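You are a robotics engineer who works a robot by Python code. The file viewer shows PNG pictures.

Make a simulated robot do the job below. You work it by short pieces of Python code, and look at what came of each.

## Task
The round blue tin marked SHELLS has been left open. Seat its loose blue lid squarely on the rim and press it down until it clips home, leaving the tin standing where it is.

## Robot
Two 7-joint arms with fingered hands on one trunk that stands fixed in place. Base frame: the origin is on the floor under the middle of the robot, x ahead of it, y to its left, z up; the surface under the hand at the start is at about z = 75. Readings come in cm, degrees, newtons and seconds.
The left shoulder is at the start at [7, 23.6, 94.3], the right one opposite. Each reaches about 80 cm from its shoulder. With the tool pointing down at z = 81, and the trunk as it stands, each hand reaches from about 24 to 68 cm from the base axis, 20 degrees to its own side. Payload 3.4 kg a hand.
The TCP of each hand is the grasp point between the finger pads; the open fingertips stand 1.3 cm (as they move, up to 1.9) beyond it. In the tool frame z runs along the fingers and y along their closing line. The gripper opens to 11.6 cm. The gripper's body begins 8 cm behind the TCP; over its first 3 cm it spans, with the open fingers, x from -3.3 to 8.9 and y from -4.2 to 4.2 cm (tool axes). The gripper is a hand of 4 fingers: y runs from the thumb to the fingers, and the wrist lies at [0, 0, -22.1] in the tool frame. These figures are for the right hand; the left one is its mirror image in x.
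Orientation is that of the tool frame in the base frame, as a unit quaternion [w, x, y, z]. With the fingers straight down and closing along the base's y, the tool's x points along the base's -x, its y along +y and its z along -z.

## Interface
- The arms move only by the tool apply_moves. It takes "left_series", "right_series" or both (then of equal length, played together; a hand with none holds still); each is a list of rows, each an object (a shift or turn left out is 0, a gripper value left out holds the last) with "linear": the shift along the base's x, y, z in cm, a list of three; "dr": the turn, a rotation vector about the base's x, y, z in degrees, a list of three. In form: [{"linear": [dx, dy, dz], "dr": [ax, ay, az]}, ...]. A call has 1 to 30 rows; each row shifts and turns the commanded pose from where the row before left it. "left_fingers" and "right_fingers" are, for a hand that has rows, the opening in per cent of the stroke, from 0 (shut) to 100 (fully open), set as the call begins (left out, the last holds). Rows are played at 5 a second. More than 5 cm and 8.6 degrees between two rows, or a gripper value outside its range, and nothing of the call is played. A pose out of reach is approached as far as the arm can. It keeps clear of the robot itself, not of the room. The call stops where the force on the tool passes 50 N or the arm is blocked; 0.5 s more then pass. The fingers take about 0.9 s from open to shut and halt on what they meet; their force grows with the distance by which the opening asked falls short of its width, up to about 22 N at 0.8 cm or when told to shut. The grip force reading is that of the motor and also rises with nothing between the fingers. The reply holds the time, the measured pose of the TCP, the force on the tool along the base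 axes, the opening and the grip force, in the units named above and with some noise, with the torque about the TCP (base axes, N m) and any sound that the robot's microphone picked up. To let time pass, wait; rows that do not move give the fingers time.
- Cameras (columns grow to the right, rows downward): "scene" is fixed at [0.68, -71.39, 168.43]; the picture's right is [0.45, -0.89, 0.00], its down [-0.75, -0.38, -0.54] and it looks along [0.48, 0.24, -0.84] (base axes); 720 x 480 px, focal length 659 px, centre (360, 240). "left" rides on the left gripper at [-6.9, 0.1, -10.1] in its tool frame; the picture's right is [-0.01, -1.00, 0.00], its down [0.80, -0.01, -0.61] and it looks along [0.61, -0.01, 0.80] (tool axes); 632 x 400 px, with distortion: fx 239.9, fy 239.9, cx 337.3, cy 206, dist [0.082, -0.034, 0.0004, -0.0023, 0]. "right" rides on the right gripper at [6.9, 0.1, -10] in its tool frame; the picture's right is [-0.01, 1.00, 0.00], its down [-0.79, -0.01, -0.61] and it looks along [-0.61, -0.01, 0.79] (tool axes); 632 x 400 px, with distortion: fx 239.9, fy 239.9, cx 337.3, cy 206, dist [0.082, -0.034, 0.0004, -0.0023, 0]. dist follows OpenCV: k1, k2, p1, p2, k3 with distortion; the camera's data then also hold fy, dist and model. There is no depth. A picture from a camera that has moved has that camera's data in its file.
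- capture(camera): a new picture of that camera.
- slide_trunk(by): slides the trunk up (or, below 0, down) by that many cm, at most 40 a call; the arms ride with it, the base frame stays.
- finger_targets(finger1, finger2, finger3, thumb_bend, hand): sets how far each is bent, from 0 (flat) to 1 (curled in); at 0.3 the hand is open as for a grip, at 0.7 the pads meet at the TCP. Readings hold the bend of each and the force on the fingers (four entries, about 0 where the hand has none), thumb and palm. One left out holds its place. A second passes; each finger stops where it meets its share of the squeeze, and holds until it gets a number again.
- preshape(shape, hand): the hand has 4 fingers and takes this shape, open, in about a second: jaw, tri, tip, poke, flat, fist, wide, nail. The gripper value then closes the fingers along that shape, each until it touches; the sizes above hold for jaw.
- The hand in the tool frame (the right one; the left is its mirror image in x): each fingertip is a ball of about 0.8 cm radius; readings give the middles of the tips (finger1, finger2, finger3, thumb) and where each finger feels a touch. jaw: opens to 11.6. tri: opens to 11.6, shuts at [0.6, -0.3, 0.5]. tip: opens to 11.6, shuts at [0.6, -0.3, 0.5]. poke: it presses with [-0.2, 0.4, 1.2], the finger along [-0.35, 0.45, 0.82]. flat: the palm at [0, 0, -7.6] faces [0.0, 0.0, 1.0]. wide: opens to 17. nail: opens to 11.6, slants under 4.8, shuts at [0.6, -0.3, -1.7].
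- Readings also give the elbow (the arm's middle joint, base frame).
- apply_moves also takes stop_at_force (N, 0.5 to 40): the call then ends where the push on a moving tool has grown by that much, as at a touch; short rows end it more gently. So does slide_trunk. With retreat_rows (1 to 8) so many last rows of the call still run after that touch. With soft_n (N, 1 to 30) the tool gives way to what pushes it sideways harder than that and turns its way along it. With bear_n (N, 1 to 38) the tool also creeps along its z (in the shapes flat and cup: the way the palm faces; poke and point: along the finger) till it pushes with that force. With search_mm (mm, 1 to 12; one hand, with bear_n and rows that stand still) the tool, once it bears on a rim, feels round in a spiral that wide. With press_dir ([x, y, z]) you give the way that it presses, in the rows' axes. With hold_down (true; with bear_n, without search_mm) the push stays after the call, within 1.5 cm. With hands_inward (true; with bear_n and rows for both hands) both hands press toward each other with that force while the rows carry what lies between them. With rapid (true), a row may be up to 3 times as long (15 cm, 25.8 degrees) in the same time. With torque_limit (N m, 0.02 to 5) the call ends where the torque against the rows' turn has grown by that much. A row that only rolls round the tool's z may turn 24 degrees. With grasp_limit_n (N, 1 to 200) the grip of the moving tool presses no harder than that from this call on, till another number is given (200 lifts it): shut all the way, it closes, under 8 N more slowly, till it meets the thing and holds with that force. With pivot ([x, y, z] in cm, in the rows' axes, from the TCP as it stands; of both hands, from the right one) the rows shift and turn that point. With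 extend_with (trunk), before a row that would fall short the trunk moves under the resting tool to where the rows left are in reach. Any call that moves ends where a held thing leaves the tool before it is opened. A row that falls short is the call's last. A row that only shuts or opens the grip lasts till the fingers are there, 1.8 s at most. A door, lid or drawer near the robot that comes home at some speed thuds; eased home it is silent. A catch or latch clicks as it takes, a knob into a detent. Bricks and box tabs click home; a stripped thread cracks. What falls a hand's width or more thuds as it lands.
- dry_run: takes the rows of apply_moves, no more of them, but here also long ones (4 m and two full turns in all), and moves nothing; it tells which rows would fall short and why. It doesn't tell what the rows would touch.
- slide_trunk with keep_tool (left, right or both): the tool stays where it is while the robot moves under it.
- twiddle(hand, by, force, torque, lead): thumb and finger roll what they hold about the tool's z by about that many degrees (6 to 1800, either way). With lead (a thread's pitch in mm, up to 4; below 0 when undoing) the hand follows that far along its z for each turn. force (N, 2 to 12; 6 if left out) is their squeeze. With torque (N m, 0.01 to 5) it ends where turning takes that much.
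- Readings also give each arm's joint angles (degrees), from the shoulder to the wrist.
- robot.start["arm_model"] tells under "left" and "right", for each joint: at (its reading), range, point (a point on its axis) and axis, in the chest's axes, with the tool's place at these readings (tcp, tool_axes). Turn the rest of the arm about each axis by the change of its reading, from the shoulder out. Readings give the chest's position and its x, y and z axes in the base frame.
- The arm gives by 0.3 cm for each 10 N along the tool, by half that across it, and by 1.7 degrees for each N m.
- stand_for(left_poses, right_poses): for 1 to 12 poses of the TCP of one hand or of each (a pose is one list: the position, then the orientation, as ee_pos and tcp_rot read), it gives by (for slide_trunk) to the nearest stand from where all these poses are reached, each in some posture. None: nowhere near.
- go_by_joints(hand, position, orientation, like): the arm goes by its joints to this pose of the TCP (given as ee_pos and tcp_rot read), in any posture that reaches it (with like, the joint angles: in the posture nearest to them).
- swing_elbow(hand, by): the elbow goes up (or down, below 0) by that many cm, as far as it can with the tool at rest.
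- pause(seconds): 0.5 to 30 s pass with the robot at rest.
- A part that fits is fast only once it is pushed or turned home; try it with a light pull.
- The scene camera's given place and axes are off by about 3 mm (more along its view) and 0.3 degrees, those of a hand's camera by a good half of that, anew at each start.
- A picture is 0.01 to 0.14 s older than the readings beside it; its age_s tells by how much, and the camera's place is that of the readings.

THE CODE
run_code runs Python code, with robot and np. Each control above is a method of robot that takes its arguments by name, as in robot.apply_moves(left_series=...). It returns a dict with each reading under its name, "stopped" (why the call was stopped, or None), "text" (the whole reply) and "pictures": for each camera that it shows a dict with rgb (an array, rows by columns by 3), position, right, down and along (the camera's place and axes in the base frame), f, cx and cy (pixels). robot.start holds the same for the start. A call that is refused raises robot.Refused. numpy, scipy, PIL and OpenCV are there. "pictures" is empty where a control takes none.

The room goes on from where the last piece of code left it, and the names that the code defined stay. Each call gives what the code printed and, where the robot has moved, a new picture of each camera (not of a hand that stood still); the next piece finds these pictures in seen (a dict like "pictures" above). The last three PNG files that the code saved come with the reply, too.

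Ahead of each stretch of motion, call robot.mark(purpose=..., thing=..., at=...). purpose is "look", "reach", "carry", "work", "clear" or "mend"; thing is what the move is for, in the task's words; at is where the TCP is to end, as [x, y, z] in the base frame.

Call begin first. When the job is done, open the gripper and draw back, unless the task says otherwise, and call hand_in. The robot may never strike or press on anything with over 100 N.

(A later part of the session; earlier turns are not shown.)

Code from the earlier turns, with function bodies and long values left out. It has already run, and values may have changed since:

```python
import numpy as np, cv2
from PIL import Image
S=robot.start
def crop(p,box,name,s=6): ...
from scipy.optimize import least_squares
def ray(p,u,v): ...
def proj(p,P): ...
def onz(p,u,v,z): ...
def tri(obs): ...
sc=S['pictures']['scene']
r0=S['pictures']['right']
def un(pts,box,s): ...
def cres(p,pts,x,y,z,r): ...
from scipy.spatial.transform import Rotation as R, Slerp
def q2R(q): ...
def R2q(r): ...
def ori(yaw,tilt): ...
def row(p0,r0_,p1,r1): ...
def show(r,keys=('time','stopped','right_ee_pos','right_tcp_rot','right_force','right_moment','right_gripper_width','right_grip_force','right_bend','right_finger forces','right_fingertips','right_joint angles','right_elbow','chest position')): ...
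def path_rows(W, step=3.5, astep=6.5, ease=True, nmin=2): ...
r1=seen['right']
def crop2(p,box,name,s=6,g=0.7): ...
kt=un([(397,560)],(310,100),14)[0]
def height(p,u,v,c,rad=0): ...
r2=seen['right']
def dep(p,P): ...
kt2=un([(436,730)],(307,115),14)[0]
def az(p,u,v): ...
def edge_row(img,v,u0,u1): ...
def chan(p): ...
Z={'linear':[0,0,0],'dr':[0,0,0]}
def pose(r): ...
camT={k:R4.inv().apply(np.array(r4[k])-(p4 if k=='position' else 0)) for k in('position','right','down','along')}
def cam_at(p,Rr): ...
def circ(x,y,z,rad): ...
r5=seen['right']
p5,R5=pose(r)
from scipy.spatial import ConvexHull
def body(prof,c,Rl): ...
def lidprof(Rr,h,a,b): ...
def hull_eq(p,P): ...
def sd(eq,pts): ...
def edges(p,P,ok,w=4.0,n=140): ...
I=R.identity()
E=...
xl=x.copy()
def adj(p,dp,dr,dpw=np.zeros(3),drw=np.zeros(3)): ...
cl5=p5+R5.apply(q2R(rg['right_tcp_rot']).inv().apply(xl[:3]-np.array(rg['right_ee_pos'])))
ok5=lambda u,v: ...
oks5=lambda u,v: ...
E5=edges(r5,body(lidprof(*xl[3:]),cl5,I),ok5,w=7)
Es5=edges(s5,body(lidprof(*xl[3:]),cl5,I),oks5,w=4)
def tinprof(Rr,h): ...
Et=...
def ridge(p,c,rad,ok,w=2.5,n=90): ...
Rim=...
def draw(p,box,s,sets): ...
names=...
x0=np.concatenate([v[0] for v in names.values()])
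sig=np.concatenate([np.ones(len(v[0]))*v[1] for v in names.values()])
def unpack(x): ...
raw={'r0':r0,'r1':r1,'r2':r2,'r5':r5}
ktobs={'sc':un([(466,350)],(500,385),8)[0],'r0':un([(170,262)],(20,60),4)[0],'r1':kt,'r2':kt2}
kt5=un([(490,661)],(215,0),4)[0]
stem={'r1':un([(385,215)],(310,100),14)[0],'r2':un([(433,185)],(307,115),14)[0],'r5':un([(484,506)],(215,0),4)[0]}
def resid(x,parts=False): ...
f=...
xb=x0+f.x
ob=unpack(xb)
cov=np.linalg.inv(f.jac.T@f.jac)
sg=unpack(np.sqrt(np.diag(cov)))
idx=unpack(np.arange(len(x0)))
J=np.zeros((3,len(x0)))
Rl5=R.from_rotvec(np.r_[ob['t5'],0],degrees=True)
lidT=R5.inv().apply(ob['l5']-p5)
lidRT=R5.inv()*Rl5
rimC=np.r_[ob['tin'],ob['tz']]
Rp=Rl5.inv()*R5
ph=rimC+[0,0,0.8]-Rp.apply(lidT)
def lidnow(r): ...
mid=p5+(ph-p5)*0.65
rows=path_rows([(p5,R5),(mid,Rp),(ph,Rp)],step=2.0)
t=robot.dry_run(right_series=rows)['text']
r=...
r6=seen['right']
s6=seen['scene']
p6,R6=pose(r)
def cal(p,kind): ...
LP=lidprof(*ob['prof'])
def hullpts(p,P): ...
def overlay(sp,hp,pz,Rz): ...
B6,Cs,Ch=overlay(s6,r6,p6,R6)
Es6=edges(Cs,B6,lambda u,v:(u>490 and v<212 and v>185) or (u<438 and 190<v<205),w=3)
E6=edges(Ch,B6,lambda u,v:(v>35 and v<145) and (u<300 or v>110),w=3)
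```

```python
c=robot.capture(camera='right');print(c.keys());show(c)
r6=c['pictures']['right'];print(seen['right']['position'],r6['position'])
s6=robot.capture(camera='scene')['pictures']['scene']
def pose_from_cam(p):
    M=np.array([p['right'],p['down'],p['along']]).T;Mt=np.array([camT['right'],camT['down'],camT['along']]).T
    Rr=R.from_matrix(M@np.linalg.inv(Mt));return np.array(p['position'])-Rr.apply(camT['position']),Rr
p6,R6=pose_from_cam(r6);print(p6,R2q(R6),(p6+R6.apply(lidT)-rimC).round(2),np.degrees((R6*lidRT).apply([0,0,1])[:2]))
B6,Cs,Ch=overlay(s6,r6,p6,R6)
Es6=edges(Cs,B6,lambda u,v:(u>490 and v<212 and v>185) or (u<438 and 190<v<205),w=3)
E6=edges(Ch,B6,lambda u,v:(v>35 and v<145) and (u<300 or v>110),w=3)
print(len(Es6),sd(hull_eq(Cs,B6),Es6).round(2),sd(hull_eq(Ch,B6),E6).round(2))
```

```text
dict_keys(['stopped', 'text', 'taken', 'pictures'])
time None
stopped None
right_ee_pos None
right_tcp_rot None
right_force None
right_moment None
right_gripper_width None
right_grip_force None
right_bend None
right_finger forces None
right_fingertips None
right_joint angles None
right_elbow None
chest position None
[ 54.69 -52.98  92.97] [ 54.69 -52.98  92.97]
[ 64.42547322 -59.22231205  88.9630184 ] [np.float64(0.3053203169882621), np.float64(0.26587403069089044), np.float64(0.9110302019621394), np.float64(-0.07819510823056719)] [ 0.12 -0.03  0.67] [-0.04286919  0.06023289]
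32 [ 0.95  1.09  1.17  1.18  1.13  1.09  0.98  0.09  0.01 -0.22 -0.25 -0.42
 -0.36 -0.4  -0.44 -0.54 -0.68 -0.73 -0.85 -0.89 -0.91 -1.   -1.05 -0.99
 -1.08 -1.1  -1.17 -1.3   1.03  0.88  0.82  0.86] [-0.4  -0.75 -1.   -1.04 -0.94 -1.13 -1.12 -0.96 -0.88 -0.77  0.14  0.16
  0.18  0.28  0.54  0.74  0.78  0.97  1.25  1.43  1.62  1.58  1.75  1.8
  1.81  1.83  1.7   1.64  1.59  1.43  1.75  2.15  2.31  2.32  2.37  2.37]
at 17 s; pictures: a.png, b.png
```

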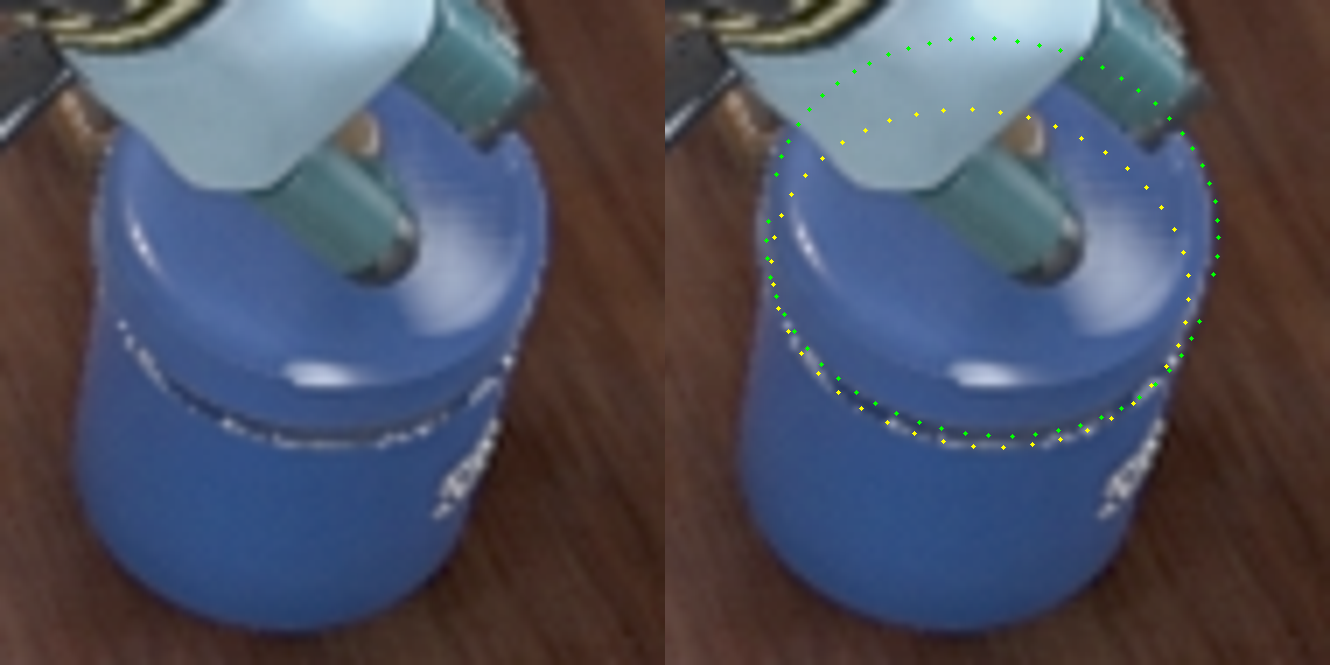

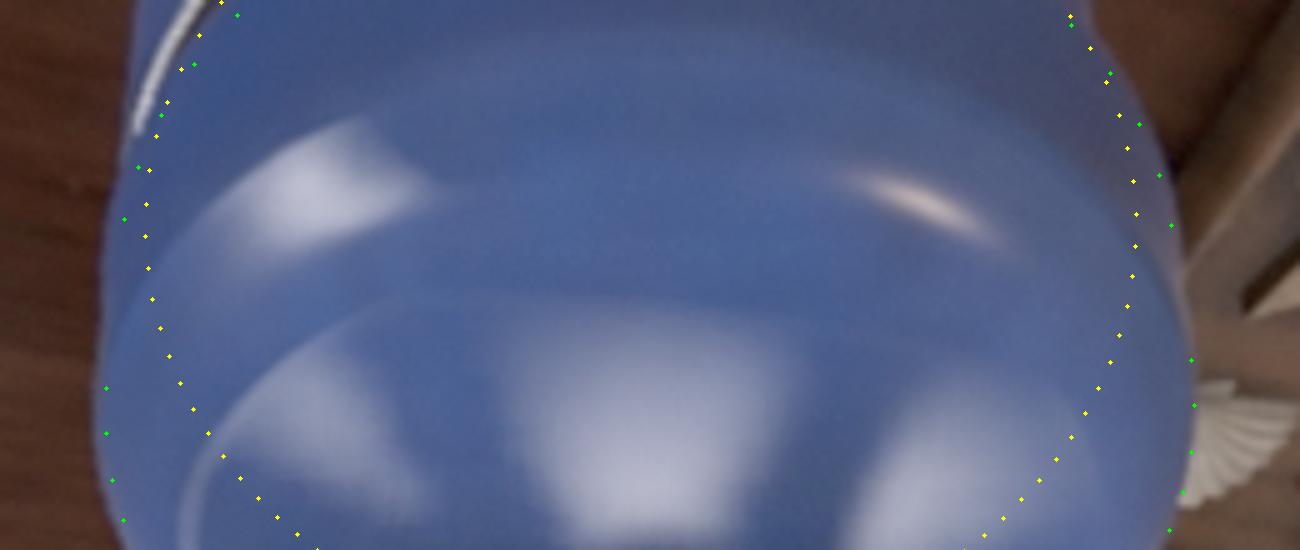

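```python
pS,RS=pose(S)
camT={k:RS.inv().apply(np.array(r0[k])-(pS if k=='position' else 0)) for k in('position','right','down','along')}
def frame(p): return np.array(p['position']),R.from_matrix(np.array([p['right'],p['down'],p['along']]).T)
p5c,R5c=pose_from_cam(r5);print('p5 reply',p5,'cam',p5c.round(2))
p6,R6=pose_from_cam(r6);print('p6',p6.round(2))
lidT=R5c.inv().apply(ob['l5']-p5c-ob['r5p']);lidRT=R5c.inv()*Rl5
print('lid-rim',(p6+R6.apply(lidT)-rimC).round(2),np.degrees((R6*lidRT).apply([0,0,1])[:2]))
B6,Cs,Ch=overlay(s6,r6,p6,R6)
Es6=edges(Cs,B6,lambda u,v:(u>490 and v<208 and v>185) or (u<438 and 190<v<203),w=3)
E6=edges(Ch,B6,lambda u,v:(v>35 and v<145) and (u<300 or v>110) or (u>420 and 15<v<45),w=3)
print(len(Es6),sd(hull_eq(Cs,B6),Es6).round(2),sd(hull_eq(Ch,B6),E6).round(2))
rim6=np.array(un([(137,128),(150,85),(170,42),(193,5)],(205,0),5));side6=np.array(un([(134,20),(130,80),(1088,8)],(205,0),5))
names['r6p']=(np.zeros(3),.03);names['r6r']=(np.zeros(3),.08);names['slip']=(np.zeros(3),.03)
x0=np.concatenate([v[0] for v in names.values()]);sig=np.concatenate([np.ones(len(v[0]))*v[1] for v in names.values()])
def lid6(o):
    C5=adj(r5,o['hp'],o['hr'],o['r5p'],o['r5r']);C6=adj(r6,o['hp'],o['hr'],o['r6p'],o['r6r'])
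    a,A=frame(C5);b,Bq=frame(C6);D=Bq*A.inv()
    return b+D.apply(o['l5']-a)+o['slip'],D*R.from_rotvec(np.r_[o['t5'],0],degrees=True),C6
def resid6(x):
    o=unpack(x);c,Rq,C6=lid6(o);Cs=adj(sc,o['sp'],o['sr']);B=body(lidprof(*o['prof']),c,Rq)
    T=body(tinprof(o['tr'][0]+o['wall'][0],o['tz'][0]-o['lid'][2]),np.r_[o['tin'],o['lid'][2]],I);RM=body([(o['tr'][0],0)],np.r_[o['tin'],o['tz']],I)
    return np.r_[(sd(hull_eq(Cs,B),Es6)-o['bias'][0])/.6,(sd(hull_eq(C6,B),E6)-o['bias'][1])/.8,sd(hull_eq(C6,RM),rim6)/.4,sd(hull_eq(C6,T),side6)/.5]
d0=np.r_[f.x,np.zeros(9)]
f6=least_squares(lambda d:np.r_[resid(x0+d),resid6(x0+d)],d0,x_scale=sig.clip(0,.3),loss='soft_l1',f_scale=2,jac='3-point',max_nfev=20)
o6=unpack(x0+f6.x);c6,Rq6,_=lid6(o6);rim6C=np.r_[o6['tin'],o6['tz']]
print('rim',rim6C.round(2),'lid-rim',(c6-rim6C).round(2),np.degrees(Rq6.apply([0,0,1])[:2]).round(2));print(resid6(x0+f6.x).round(1))
```

```text
p5 reply [ 53.3  -68.12  91.05] cam [ 53.41 -68.    90.96]
p6 [ 64.41 -59.05  88.87]
lid-rim [-0.01  0.02  0.69] [0.17127418 0.09997491]
27 [ 0.26  0.39  0.59  0.72  0.7   0.57  0.52  0.48  0.78  0.62  0.47  0.37
  0.31  0.33  0.21  0.14 -0.02 -0.13 -0.23 -0.34 -0.39 -0.5  -0.59 -0.52
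 -0.63  0.19  0.21] [-0.37 -0.49 -0.54 -0.43  0.34  0.85  0.93  0.93  0.74  0.46 -0.44 -0.47
 -0.22 -0.2   0.64  0.59 -0.11 -0.42 -0.74 -0.59 -0.49 -0.54 -0.56 -0.35
 -0.17 -0.09  0.15  0.14  0.1   0.09 -0.04  0.15  0.31  0.21  0.29  0.44
  0.68  0.63  0.55  0.63  0.49  0.4   0.33  0.06]
rim [ 63.34 -58.66  83.13] lid-rim [0.12 0.15 0.7 ] [0.24 0.06]
[-0.3 -0.2  0.   0.2  0.1 -0.1 -0.2 -0.3  0.8  0.6  0.5  0.4  0.4  0.5
  0.4  0.4  0.2  0.1  0.  -0.1 -0.1 -0.2 -0.3 -0.1 -0.3 -0.3 -0.3 -0.8
 -0.9 -1.  -0.9  0.1  0.7  0.8  0.8  0.6  0.2 -0.2 -0.2  0.1  0.1  1.2
  1.1  0.2 -0.2 -0.6 -0.5 -0.4 -0.4 -0.4 -0.2  0.   0.1  0.4 -0.1 -0.1
 -0.2 -0.3 -0.1  0.1 -0.1  0.   0.2  0.5  0.4  0.3  0.4  0.2  0.1  0.
 -0.3 -0.4 -0.   0.1  0.1  0.6 -0.5 -2.2]
at 17 s; pictures: a.png, b.png
```

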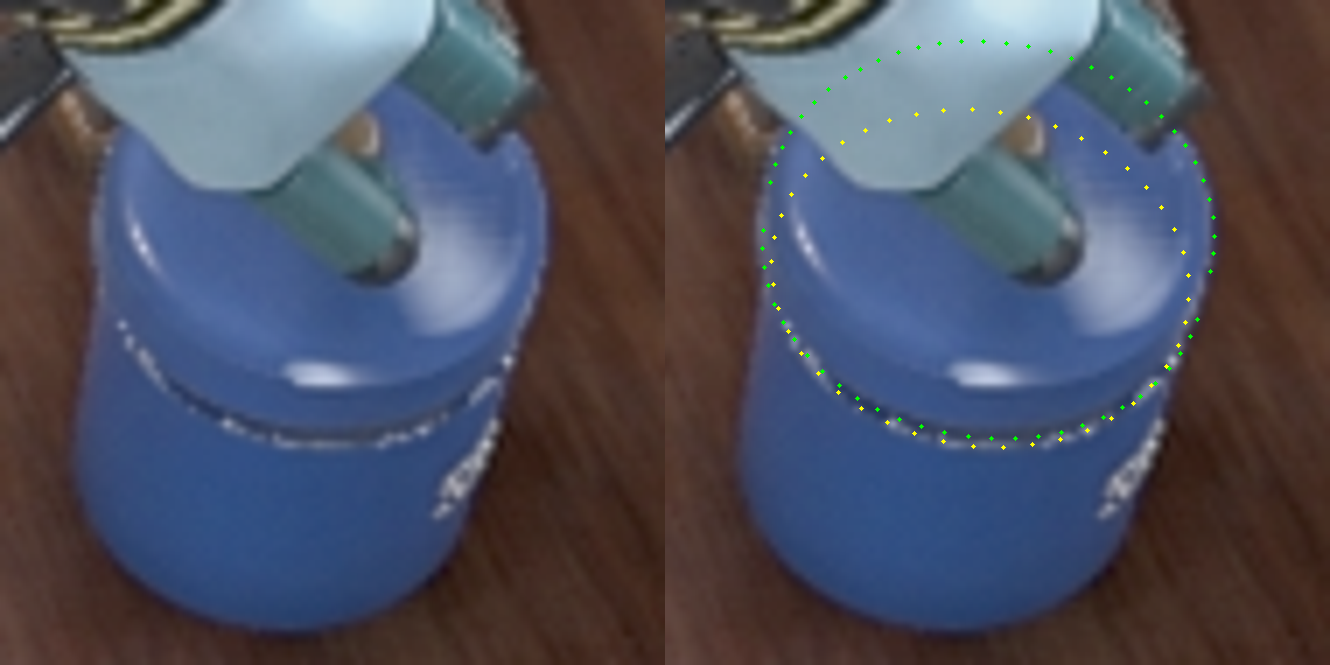

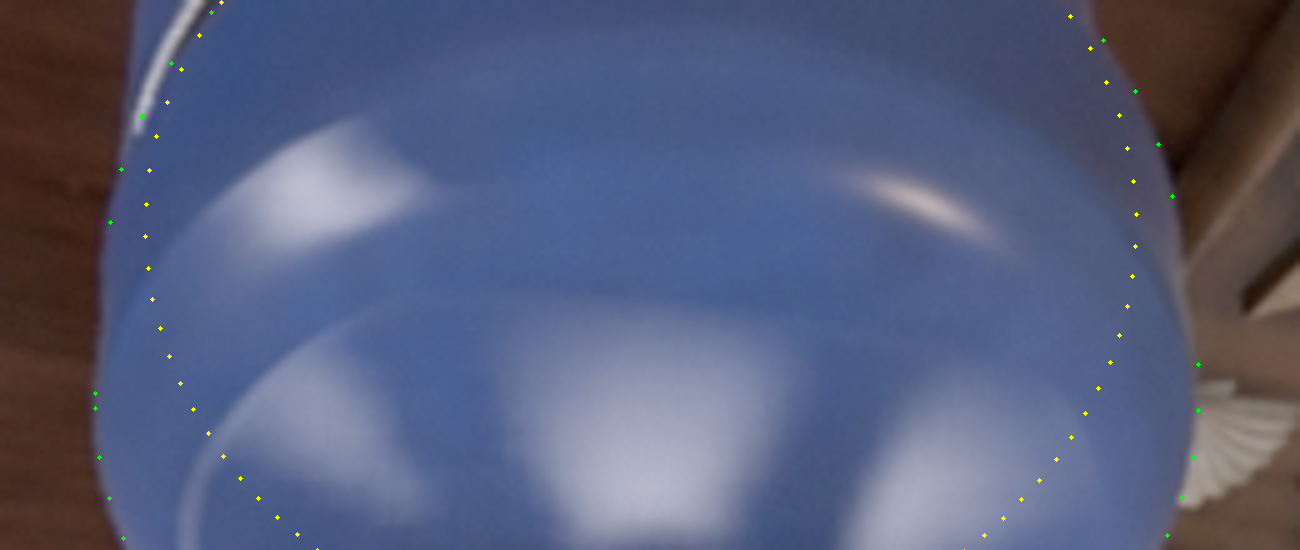

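```python
lidT=R6.inv().apply(c6-p6);lidRT=R6.inv()*Rq6;rimC=rim6C;ob=o6
robot.mark(purpose='carry',thing='blue lid',at=(p6+[-0.12,-0.15,-1.7]).tolist())
D=lambda dx,dy,dz:{'linear':[dx,dy,dz],'dr':[0,0,0]}
rows=[D(-0.08,-0.10,-0.15),D(-0.04,-0.05,-0.15)]+[D(0,0,-0.17)]*13
r=robot.apply_moves(right_series=rows,stop_at_force=4);print(r['text']);print(lidnow(r))
```

```text
time: 20.4
left_ee_pos: [47.74, -2.12, 100.66]
left_tcp_rot: [0.0, 0.0, 1.0, 0.001]
left_force: [-1.1, -0.7, -0.2]
left_moment: [0.02, 0.02, 0.03]
left_gripper_width: 11.61
left_grip_force: 0.0
left_shape: jaw
left_bend: [0.3, 0.3, 0.3, 0.3]
left_finger forces: [0.1, 0.0, 0.0, 0.0, 0.0, 0.0]
left_fingertips: [[-1.92, 6.57, 0.44], [1.87, 6.65, 0.44], [1.94, -6.55, 0.5], [-1.9, -6.57, 0.49]]
left_joint angles: [122.1, -4.4, -83.1, 44.0, -69.1, 115.1, -35.0]
left_elbow: [29.63, 18.69, 109.06]
right_ee_pos: [64.36, -59.05, 87.08]
right_tcp_rot: [0.306, 0.267, 0.911, -0.075]
right_force: [1.2, 0.1, 0.9]
right_moment: [-0.01, 0.04, -0.05]
right_gripper_width: 1.12
right_grip_force: 21.9
right_shape: tip
right_bend: [0.66, 0.72, 0.72, 0.64]
right_finger forces: [18.0, 0.0, 0.0, 0.0, 18.6, 0.1]
right_fingertips: [[1.92, 1.37, 0.38], [-1.89, 0.5, 0.28], [-1.94, -0.54, 0.35], [1.77, -1.49, 0.41]]
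right_touch: [[1.9, 0.94, 0.52], -, -, [1.89, -1.07, 0.46]]
right_joint angles: [-47.7, 135.9, 19.0, 49.7, -54.9, 48.4, 111.8]
right_elbow: [23.97, -42.05, 105.99]
right joints allow a turn about the tool's z of: [70.0, -280.0]
trunk travel left (down, up): [-45.1, 48.9]
chest position: [0.24, -0.18, 94.51]
chest axes: [[1.0, 0.0001, -0.0029], [-0.0001, 1.0, 0.0014], [0.0029, -0.0014, 1.0]]
heard: snap
stopped in row 15 (right hand): the force on the tool changed by as much as was asked; the commanded pose now lies on the row's line, as far along as the tool got
(array([ 0.1 ,  0.19, -1.1 ]), array([-0.05, -0.39]))
at 20 s; pictures: scene, right
```

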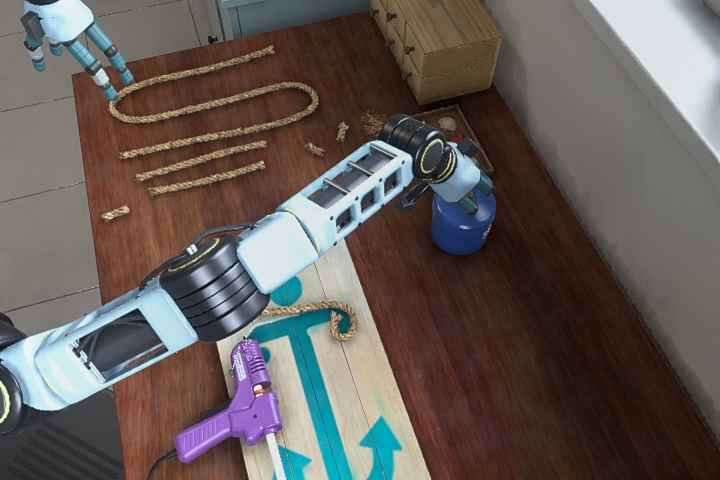

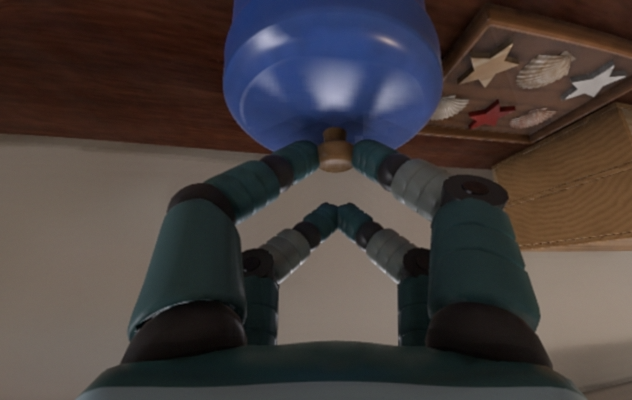

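```python
r7=seen['right'];s7=seen['scene'];p7,R7=pose_from_cam(r7);print(p7,(p7+R7.apply(lidT)-rimC).round(2))
B7,Cs,Ch=overlay(s7,r7,p7,R7)
T=body(tinprof(ob['tr'][0]+ob['wall'][0],ob['tz'][0]-ob['lid'][2]),np.r_[ob['tin'],ob['lid'][2]],I)
e=edges(Cs,T,lambda u,v:v>222 and not(u>480 and v<242),w=3,n=80)
ff=least_squares(lambda d:sd(hull_eq(Cs,T+[d[0],d[1],0]),e)-ob['bias'][0],[0,0],jac='3-point');print('tin shift',ff.x)
```

```text
[ 64.27869954 -59.07567472  86.80005148] [ 0.02  0.14 -1.38]
tin shift [0.01293549 0.0050655 ]
at 20 s; pictures: a.png, b.png
```

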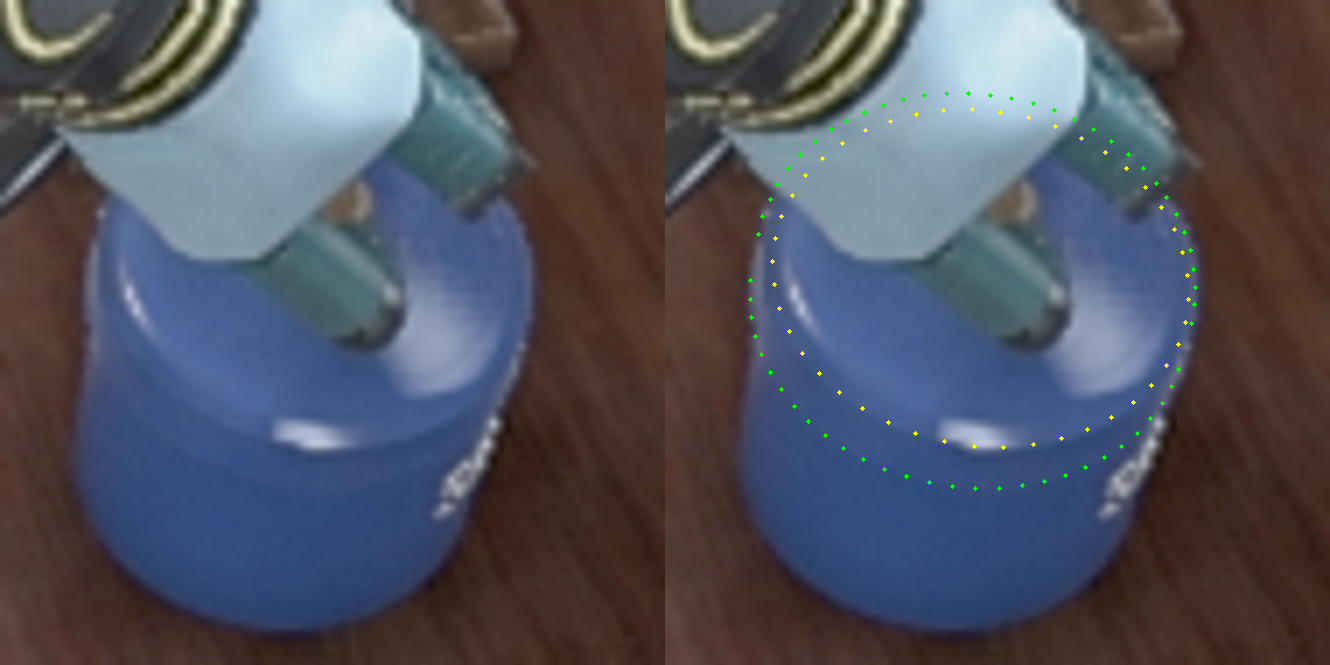

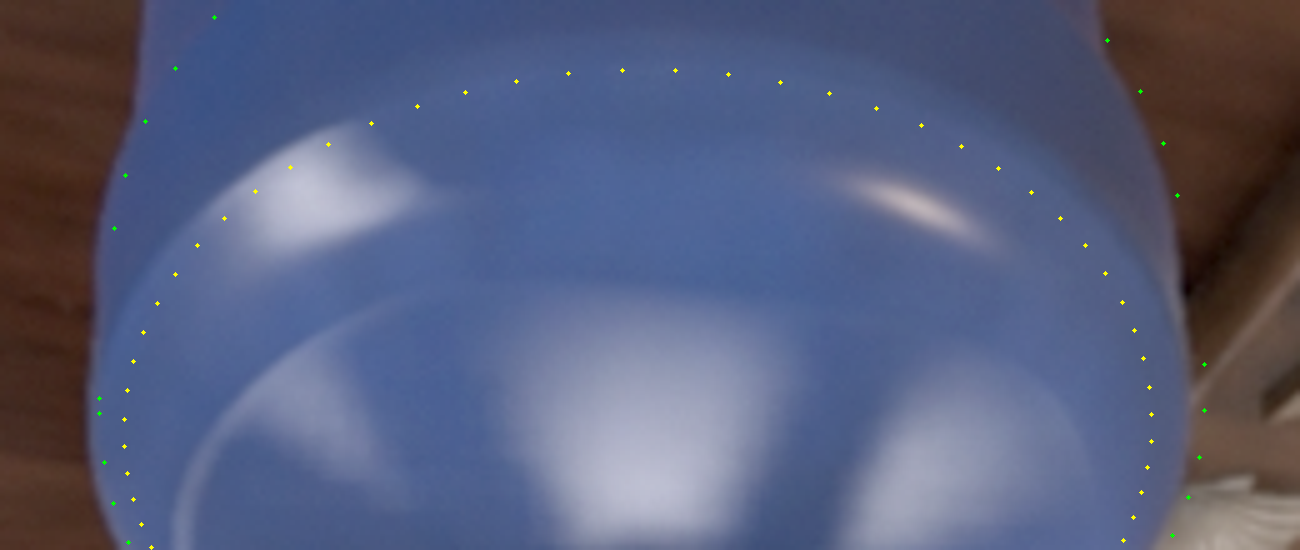

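```python
robot.mark(purpose='work',thing='blue lid',at=(p7+[0,0,-0.3]).tolist())
r=robot.apply_moves(right_series=[Z]*8,bear_n=18,press_dir=[0,0,-1])
print('\n'.join(l for l in r['text'].split('\n') if not l.startswith('left')));print(lidnow(r))
```

```text
time: 22.1
right_ee_pos: [64.27, -59.05, 86.94]
right_tcp_rot: [0.309, 0.268, 0.909, -0.076]
right_force: [1.7, -4.4, 17.3]
right_mean force: [2.02, -2.84, 13.63]
right_moment: [0.03, 0.16, 0.01]
right_gripper_width: 1.2
right_grip_force: 22.2
right_shape: tip
right_bend: [0.66, 0.72, 0.72, 0.64]
right_finger forces: [22.6, 0.0, 0.1, 0.0, 25.8, 0.0]
right_fingertips: [[1.92, 1.37, 0.38], [-1.89, 0.5, 0.28], [-1.94, -0.54, 0.35], [1.79, -1.45, 0.27]]
right_touch: [[1.82, 0.95, 0.5], -, -, [1.8, -1.15, 0.46]]
right_joint angles: [-48.1, 135.9, 18.8, 49.8, -54.9, 47.8, 112.0]
right_elbow: [23.93, -42.03, 105.82]
right joints allow a turn about the tool's z of: [70.0, -290.0]
trunk travel left (down, up): [-45.1, 48.9]
chest position: [0.11, -0.09, 94.37]
chest axes: [[1.0, -0.0001, -0.0008], [0.0001, 1.0, 0.0002], [0.0008, -0.0002, 1.0]]
(array([ 0.04,  0.17, -1.25]), array([-0.41, -0.22]))
at 22 s; pictures: scene
```

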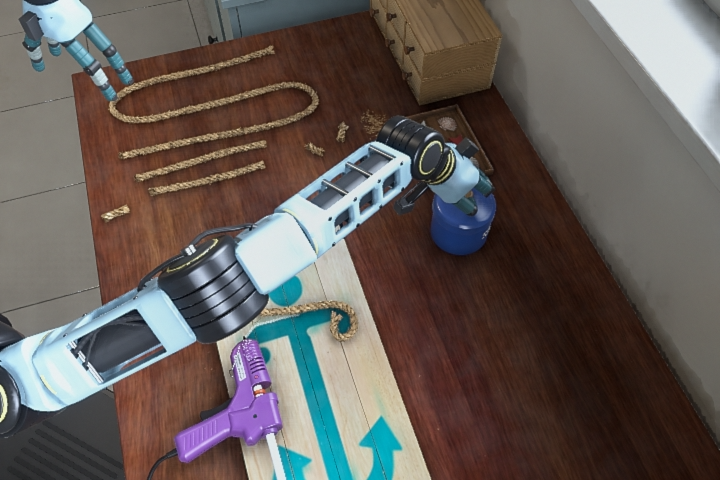

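```python
p8,R8=pose(r)
robot.mark(purpose='clear',thing='blue lid',at=(p8+[-9,5.6,10.5]).tolist())
rows=[D(0,0,0.12),D(0,0,0.12),D(0,0,0.06),D(-0.1,0.05,0.5),D(-0.5,0.3,1.3),D(-1.2,0.75,2.0),D(-1.9,1.2,2.2),D(-2.2,1.4,1.9),D(-1.8,1.1,1.3),D(-1.0,0.6,0.7),D(-0.3,0.2,0.3)]
t=robot.dry_run(right_series=rows)['text'];print(t)
if t.startswith('every'):
    r=robot.apply_moves(right_series=rows,right_fingers=100)
    print('\n'.join(l for l in r['text'].split('\n') if not l.startswith('left')))
```

```text
every row is in reach
right fingertips at the last pose, as now bent (base frame): [[55.0, -51.6, 95.0], [57.1, -54.0, 97.3], [56.6, -54.9, 97.3], [53.5, -54.1, 95.1]]
time: 24.8
right_ee_pos: [55.31, -53.38, 96.55]
right_tcp_rot: [0.308, 0.268, 0.91, -0.076]
right_force: [-0.4, 0.7, 0.1]
right_moment: [0.01, -0.02, -0.02]
right_gripper_width: 11.56
right_grip_force: 0.0
right_shape: tip
right_bend: [0.3, 0.3, 0.3, 0.3]
right_finger forces: [0.0, 0.0, 0.1, 0.0, 0.0, 0.1]
right_fingertips: [[1.91, 6.61, 0.44], [-1.92, 6.65, 0.48], [-1.93, -6.68, 0.51], [1.88, -6.73, 0.39]]
right_joint angles: [-10.1, 135.4, 3.6, 81.5, -63.6, 55.9, 125.5]
right_elbow: [13.46, -42.66, 113.19]
right joints allow a turn about the tool's z of: [50.0, -300.0]
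trunk travel left (down, up): [-45.1, 48.9]
chest position: [0.35, -0.14, 94.31]
chest axes: [[1.0, 0.0, -0.0026], [0.0, 1.0, 0.0017], [0.0026, -0.0017, 1.0]]
at 25 s; pictures: scene, right
```

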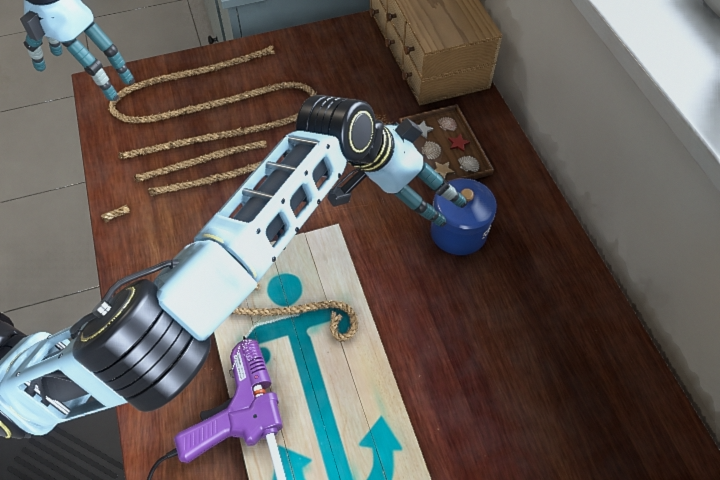

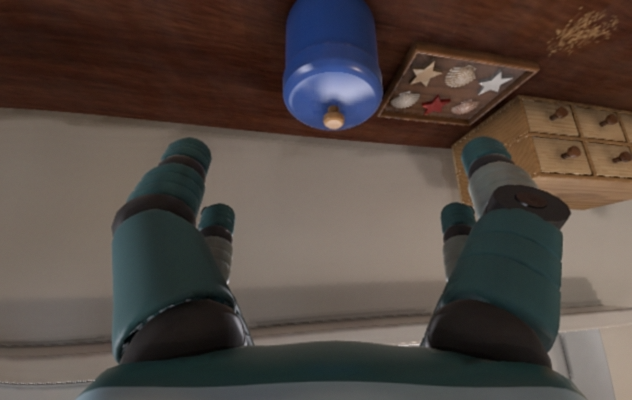

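```python
r9=seen['right'];s9=seen['scene'];Cs,Ch=cal(s9,'s'),cal(r9,'h');LP=lidprof(*ob['prof'])
c=rimC+[0,0,-1.3];B=body(LP,c,I)
es=edges(Cs,B,lambda u,v:(u>462 and v<214),w=3);eh=edges(Ch,B,lambda u,v:v>72 and not(320<u<348),w=4)
def rs(d):
    Bq=body(LP,c+d[:3],R.from_rotvec([d[3],d[4],0],degrees=True));return np.r_[sd(hull_eq(Cs,Bq),es),sd(hull_eq(Ch,Bq),eh)]
ff=least_squares(rs,np.zeros(5),jac='3-point');print('lid rel rim',(c+ff.x[:3]-rimC).round(2),'tilt',ff.x[3:].round(1),ff.fun.std())
e=edges(Cs,T,lambda u,v:v>228 and not(u>480 and v<242),w=3,n=80)
print('tin shift',least_squares(lambda d:sd(hull_eq(Cs,T+[d[0],d[1],0]),e)-ob['bias'][0],[0,0],jac='3-point').x)
crop2(r9,(270,0,400,140),'a.png',7);crop2(s9,(415,165,515,265),'b.png',8)
```

```text
lid rel rim [ 0.04 -0.03 -1.41] tilt [0.8 0.3] 0.3110880360439694
tin shift [-0.008503    0.02564366]
at 25 s; pictures: a.png, b.png
```

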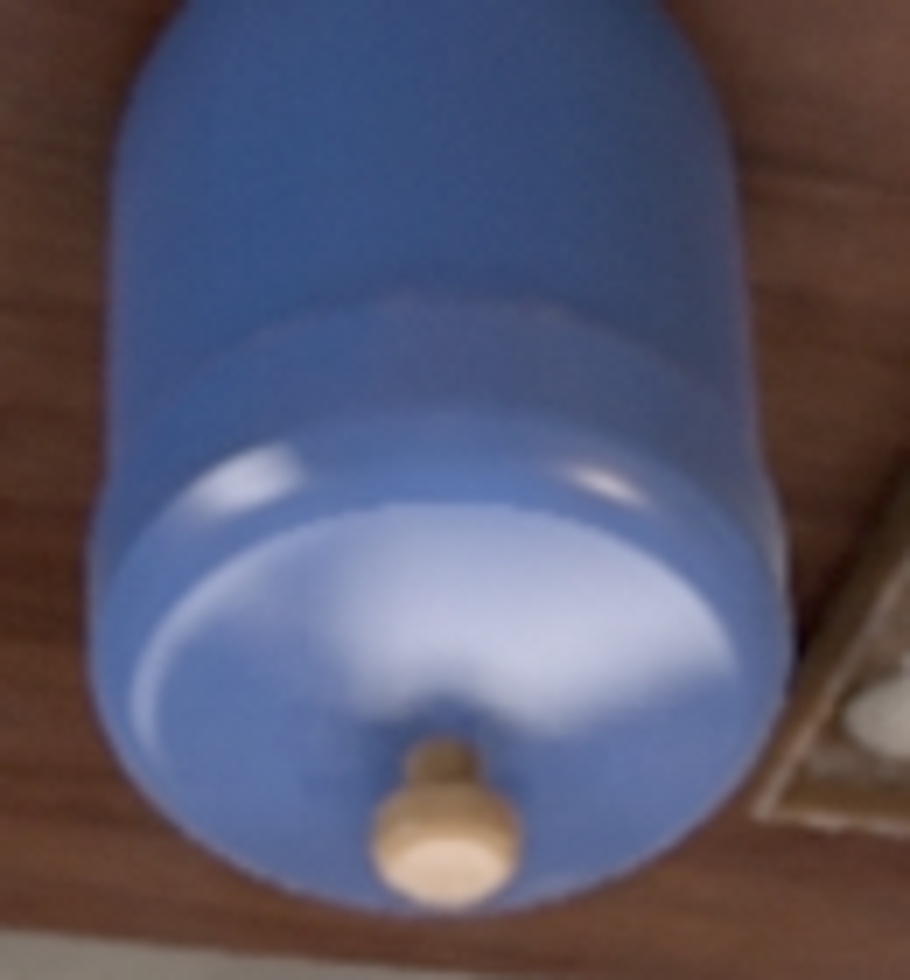

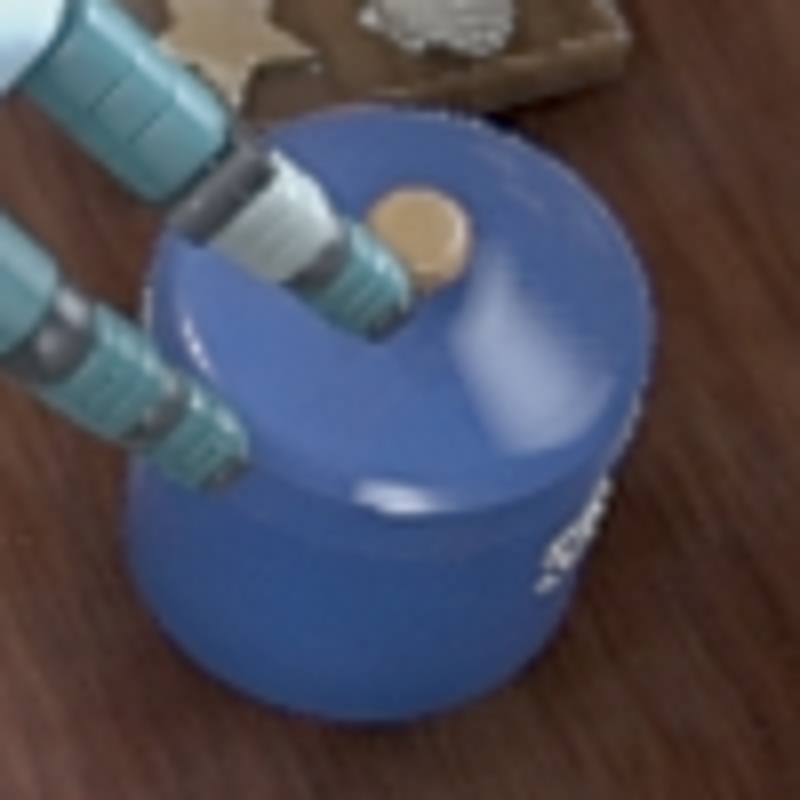

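Request:
hand_in()

```text
Handed in.
```

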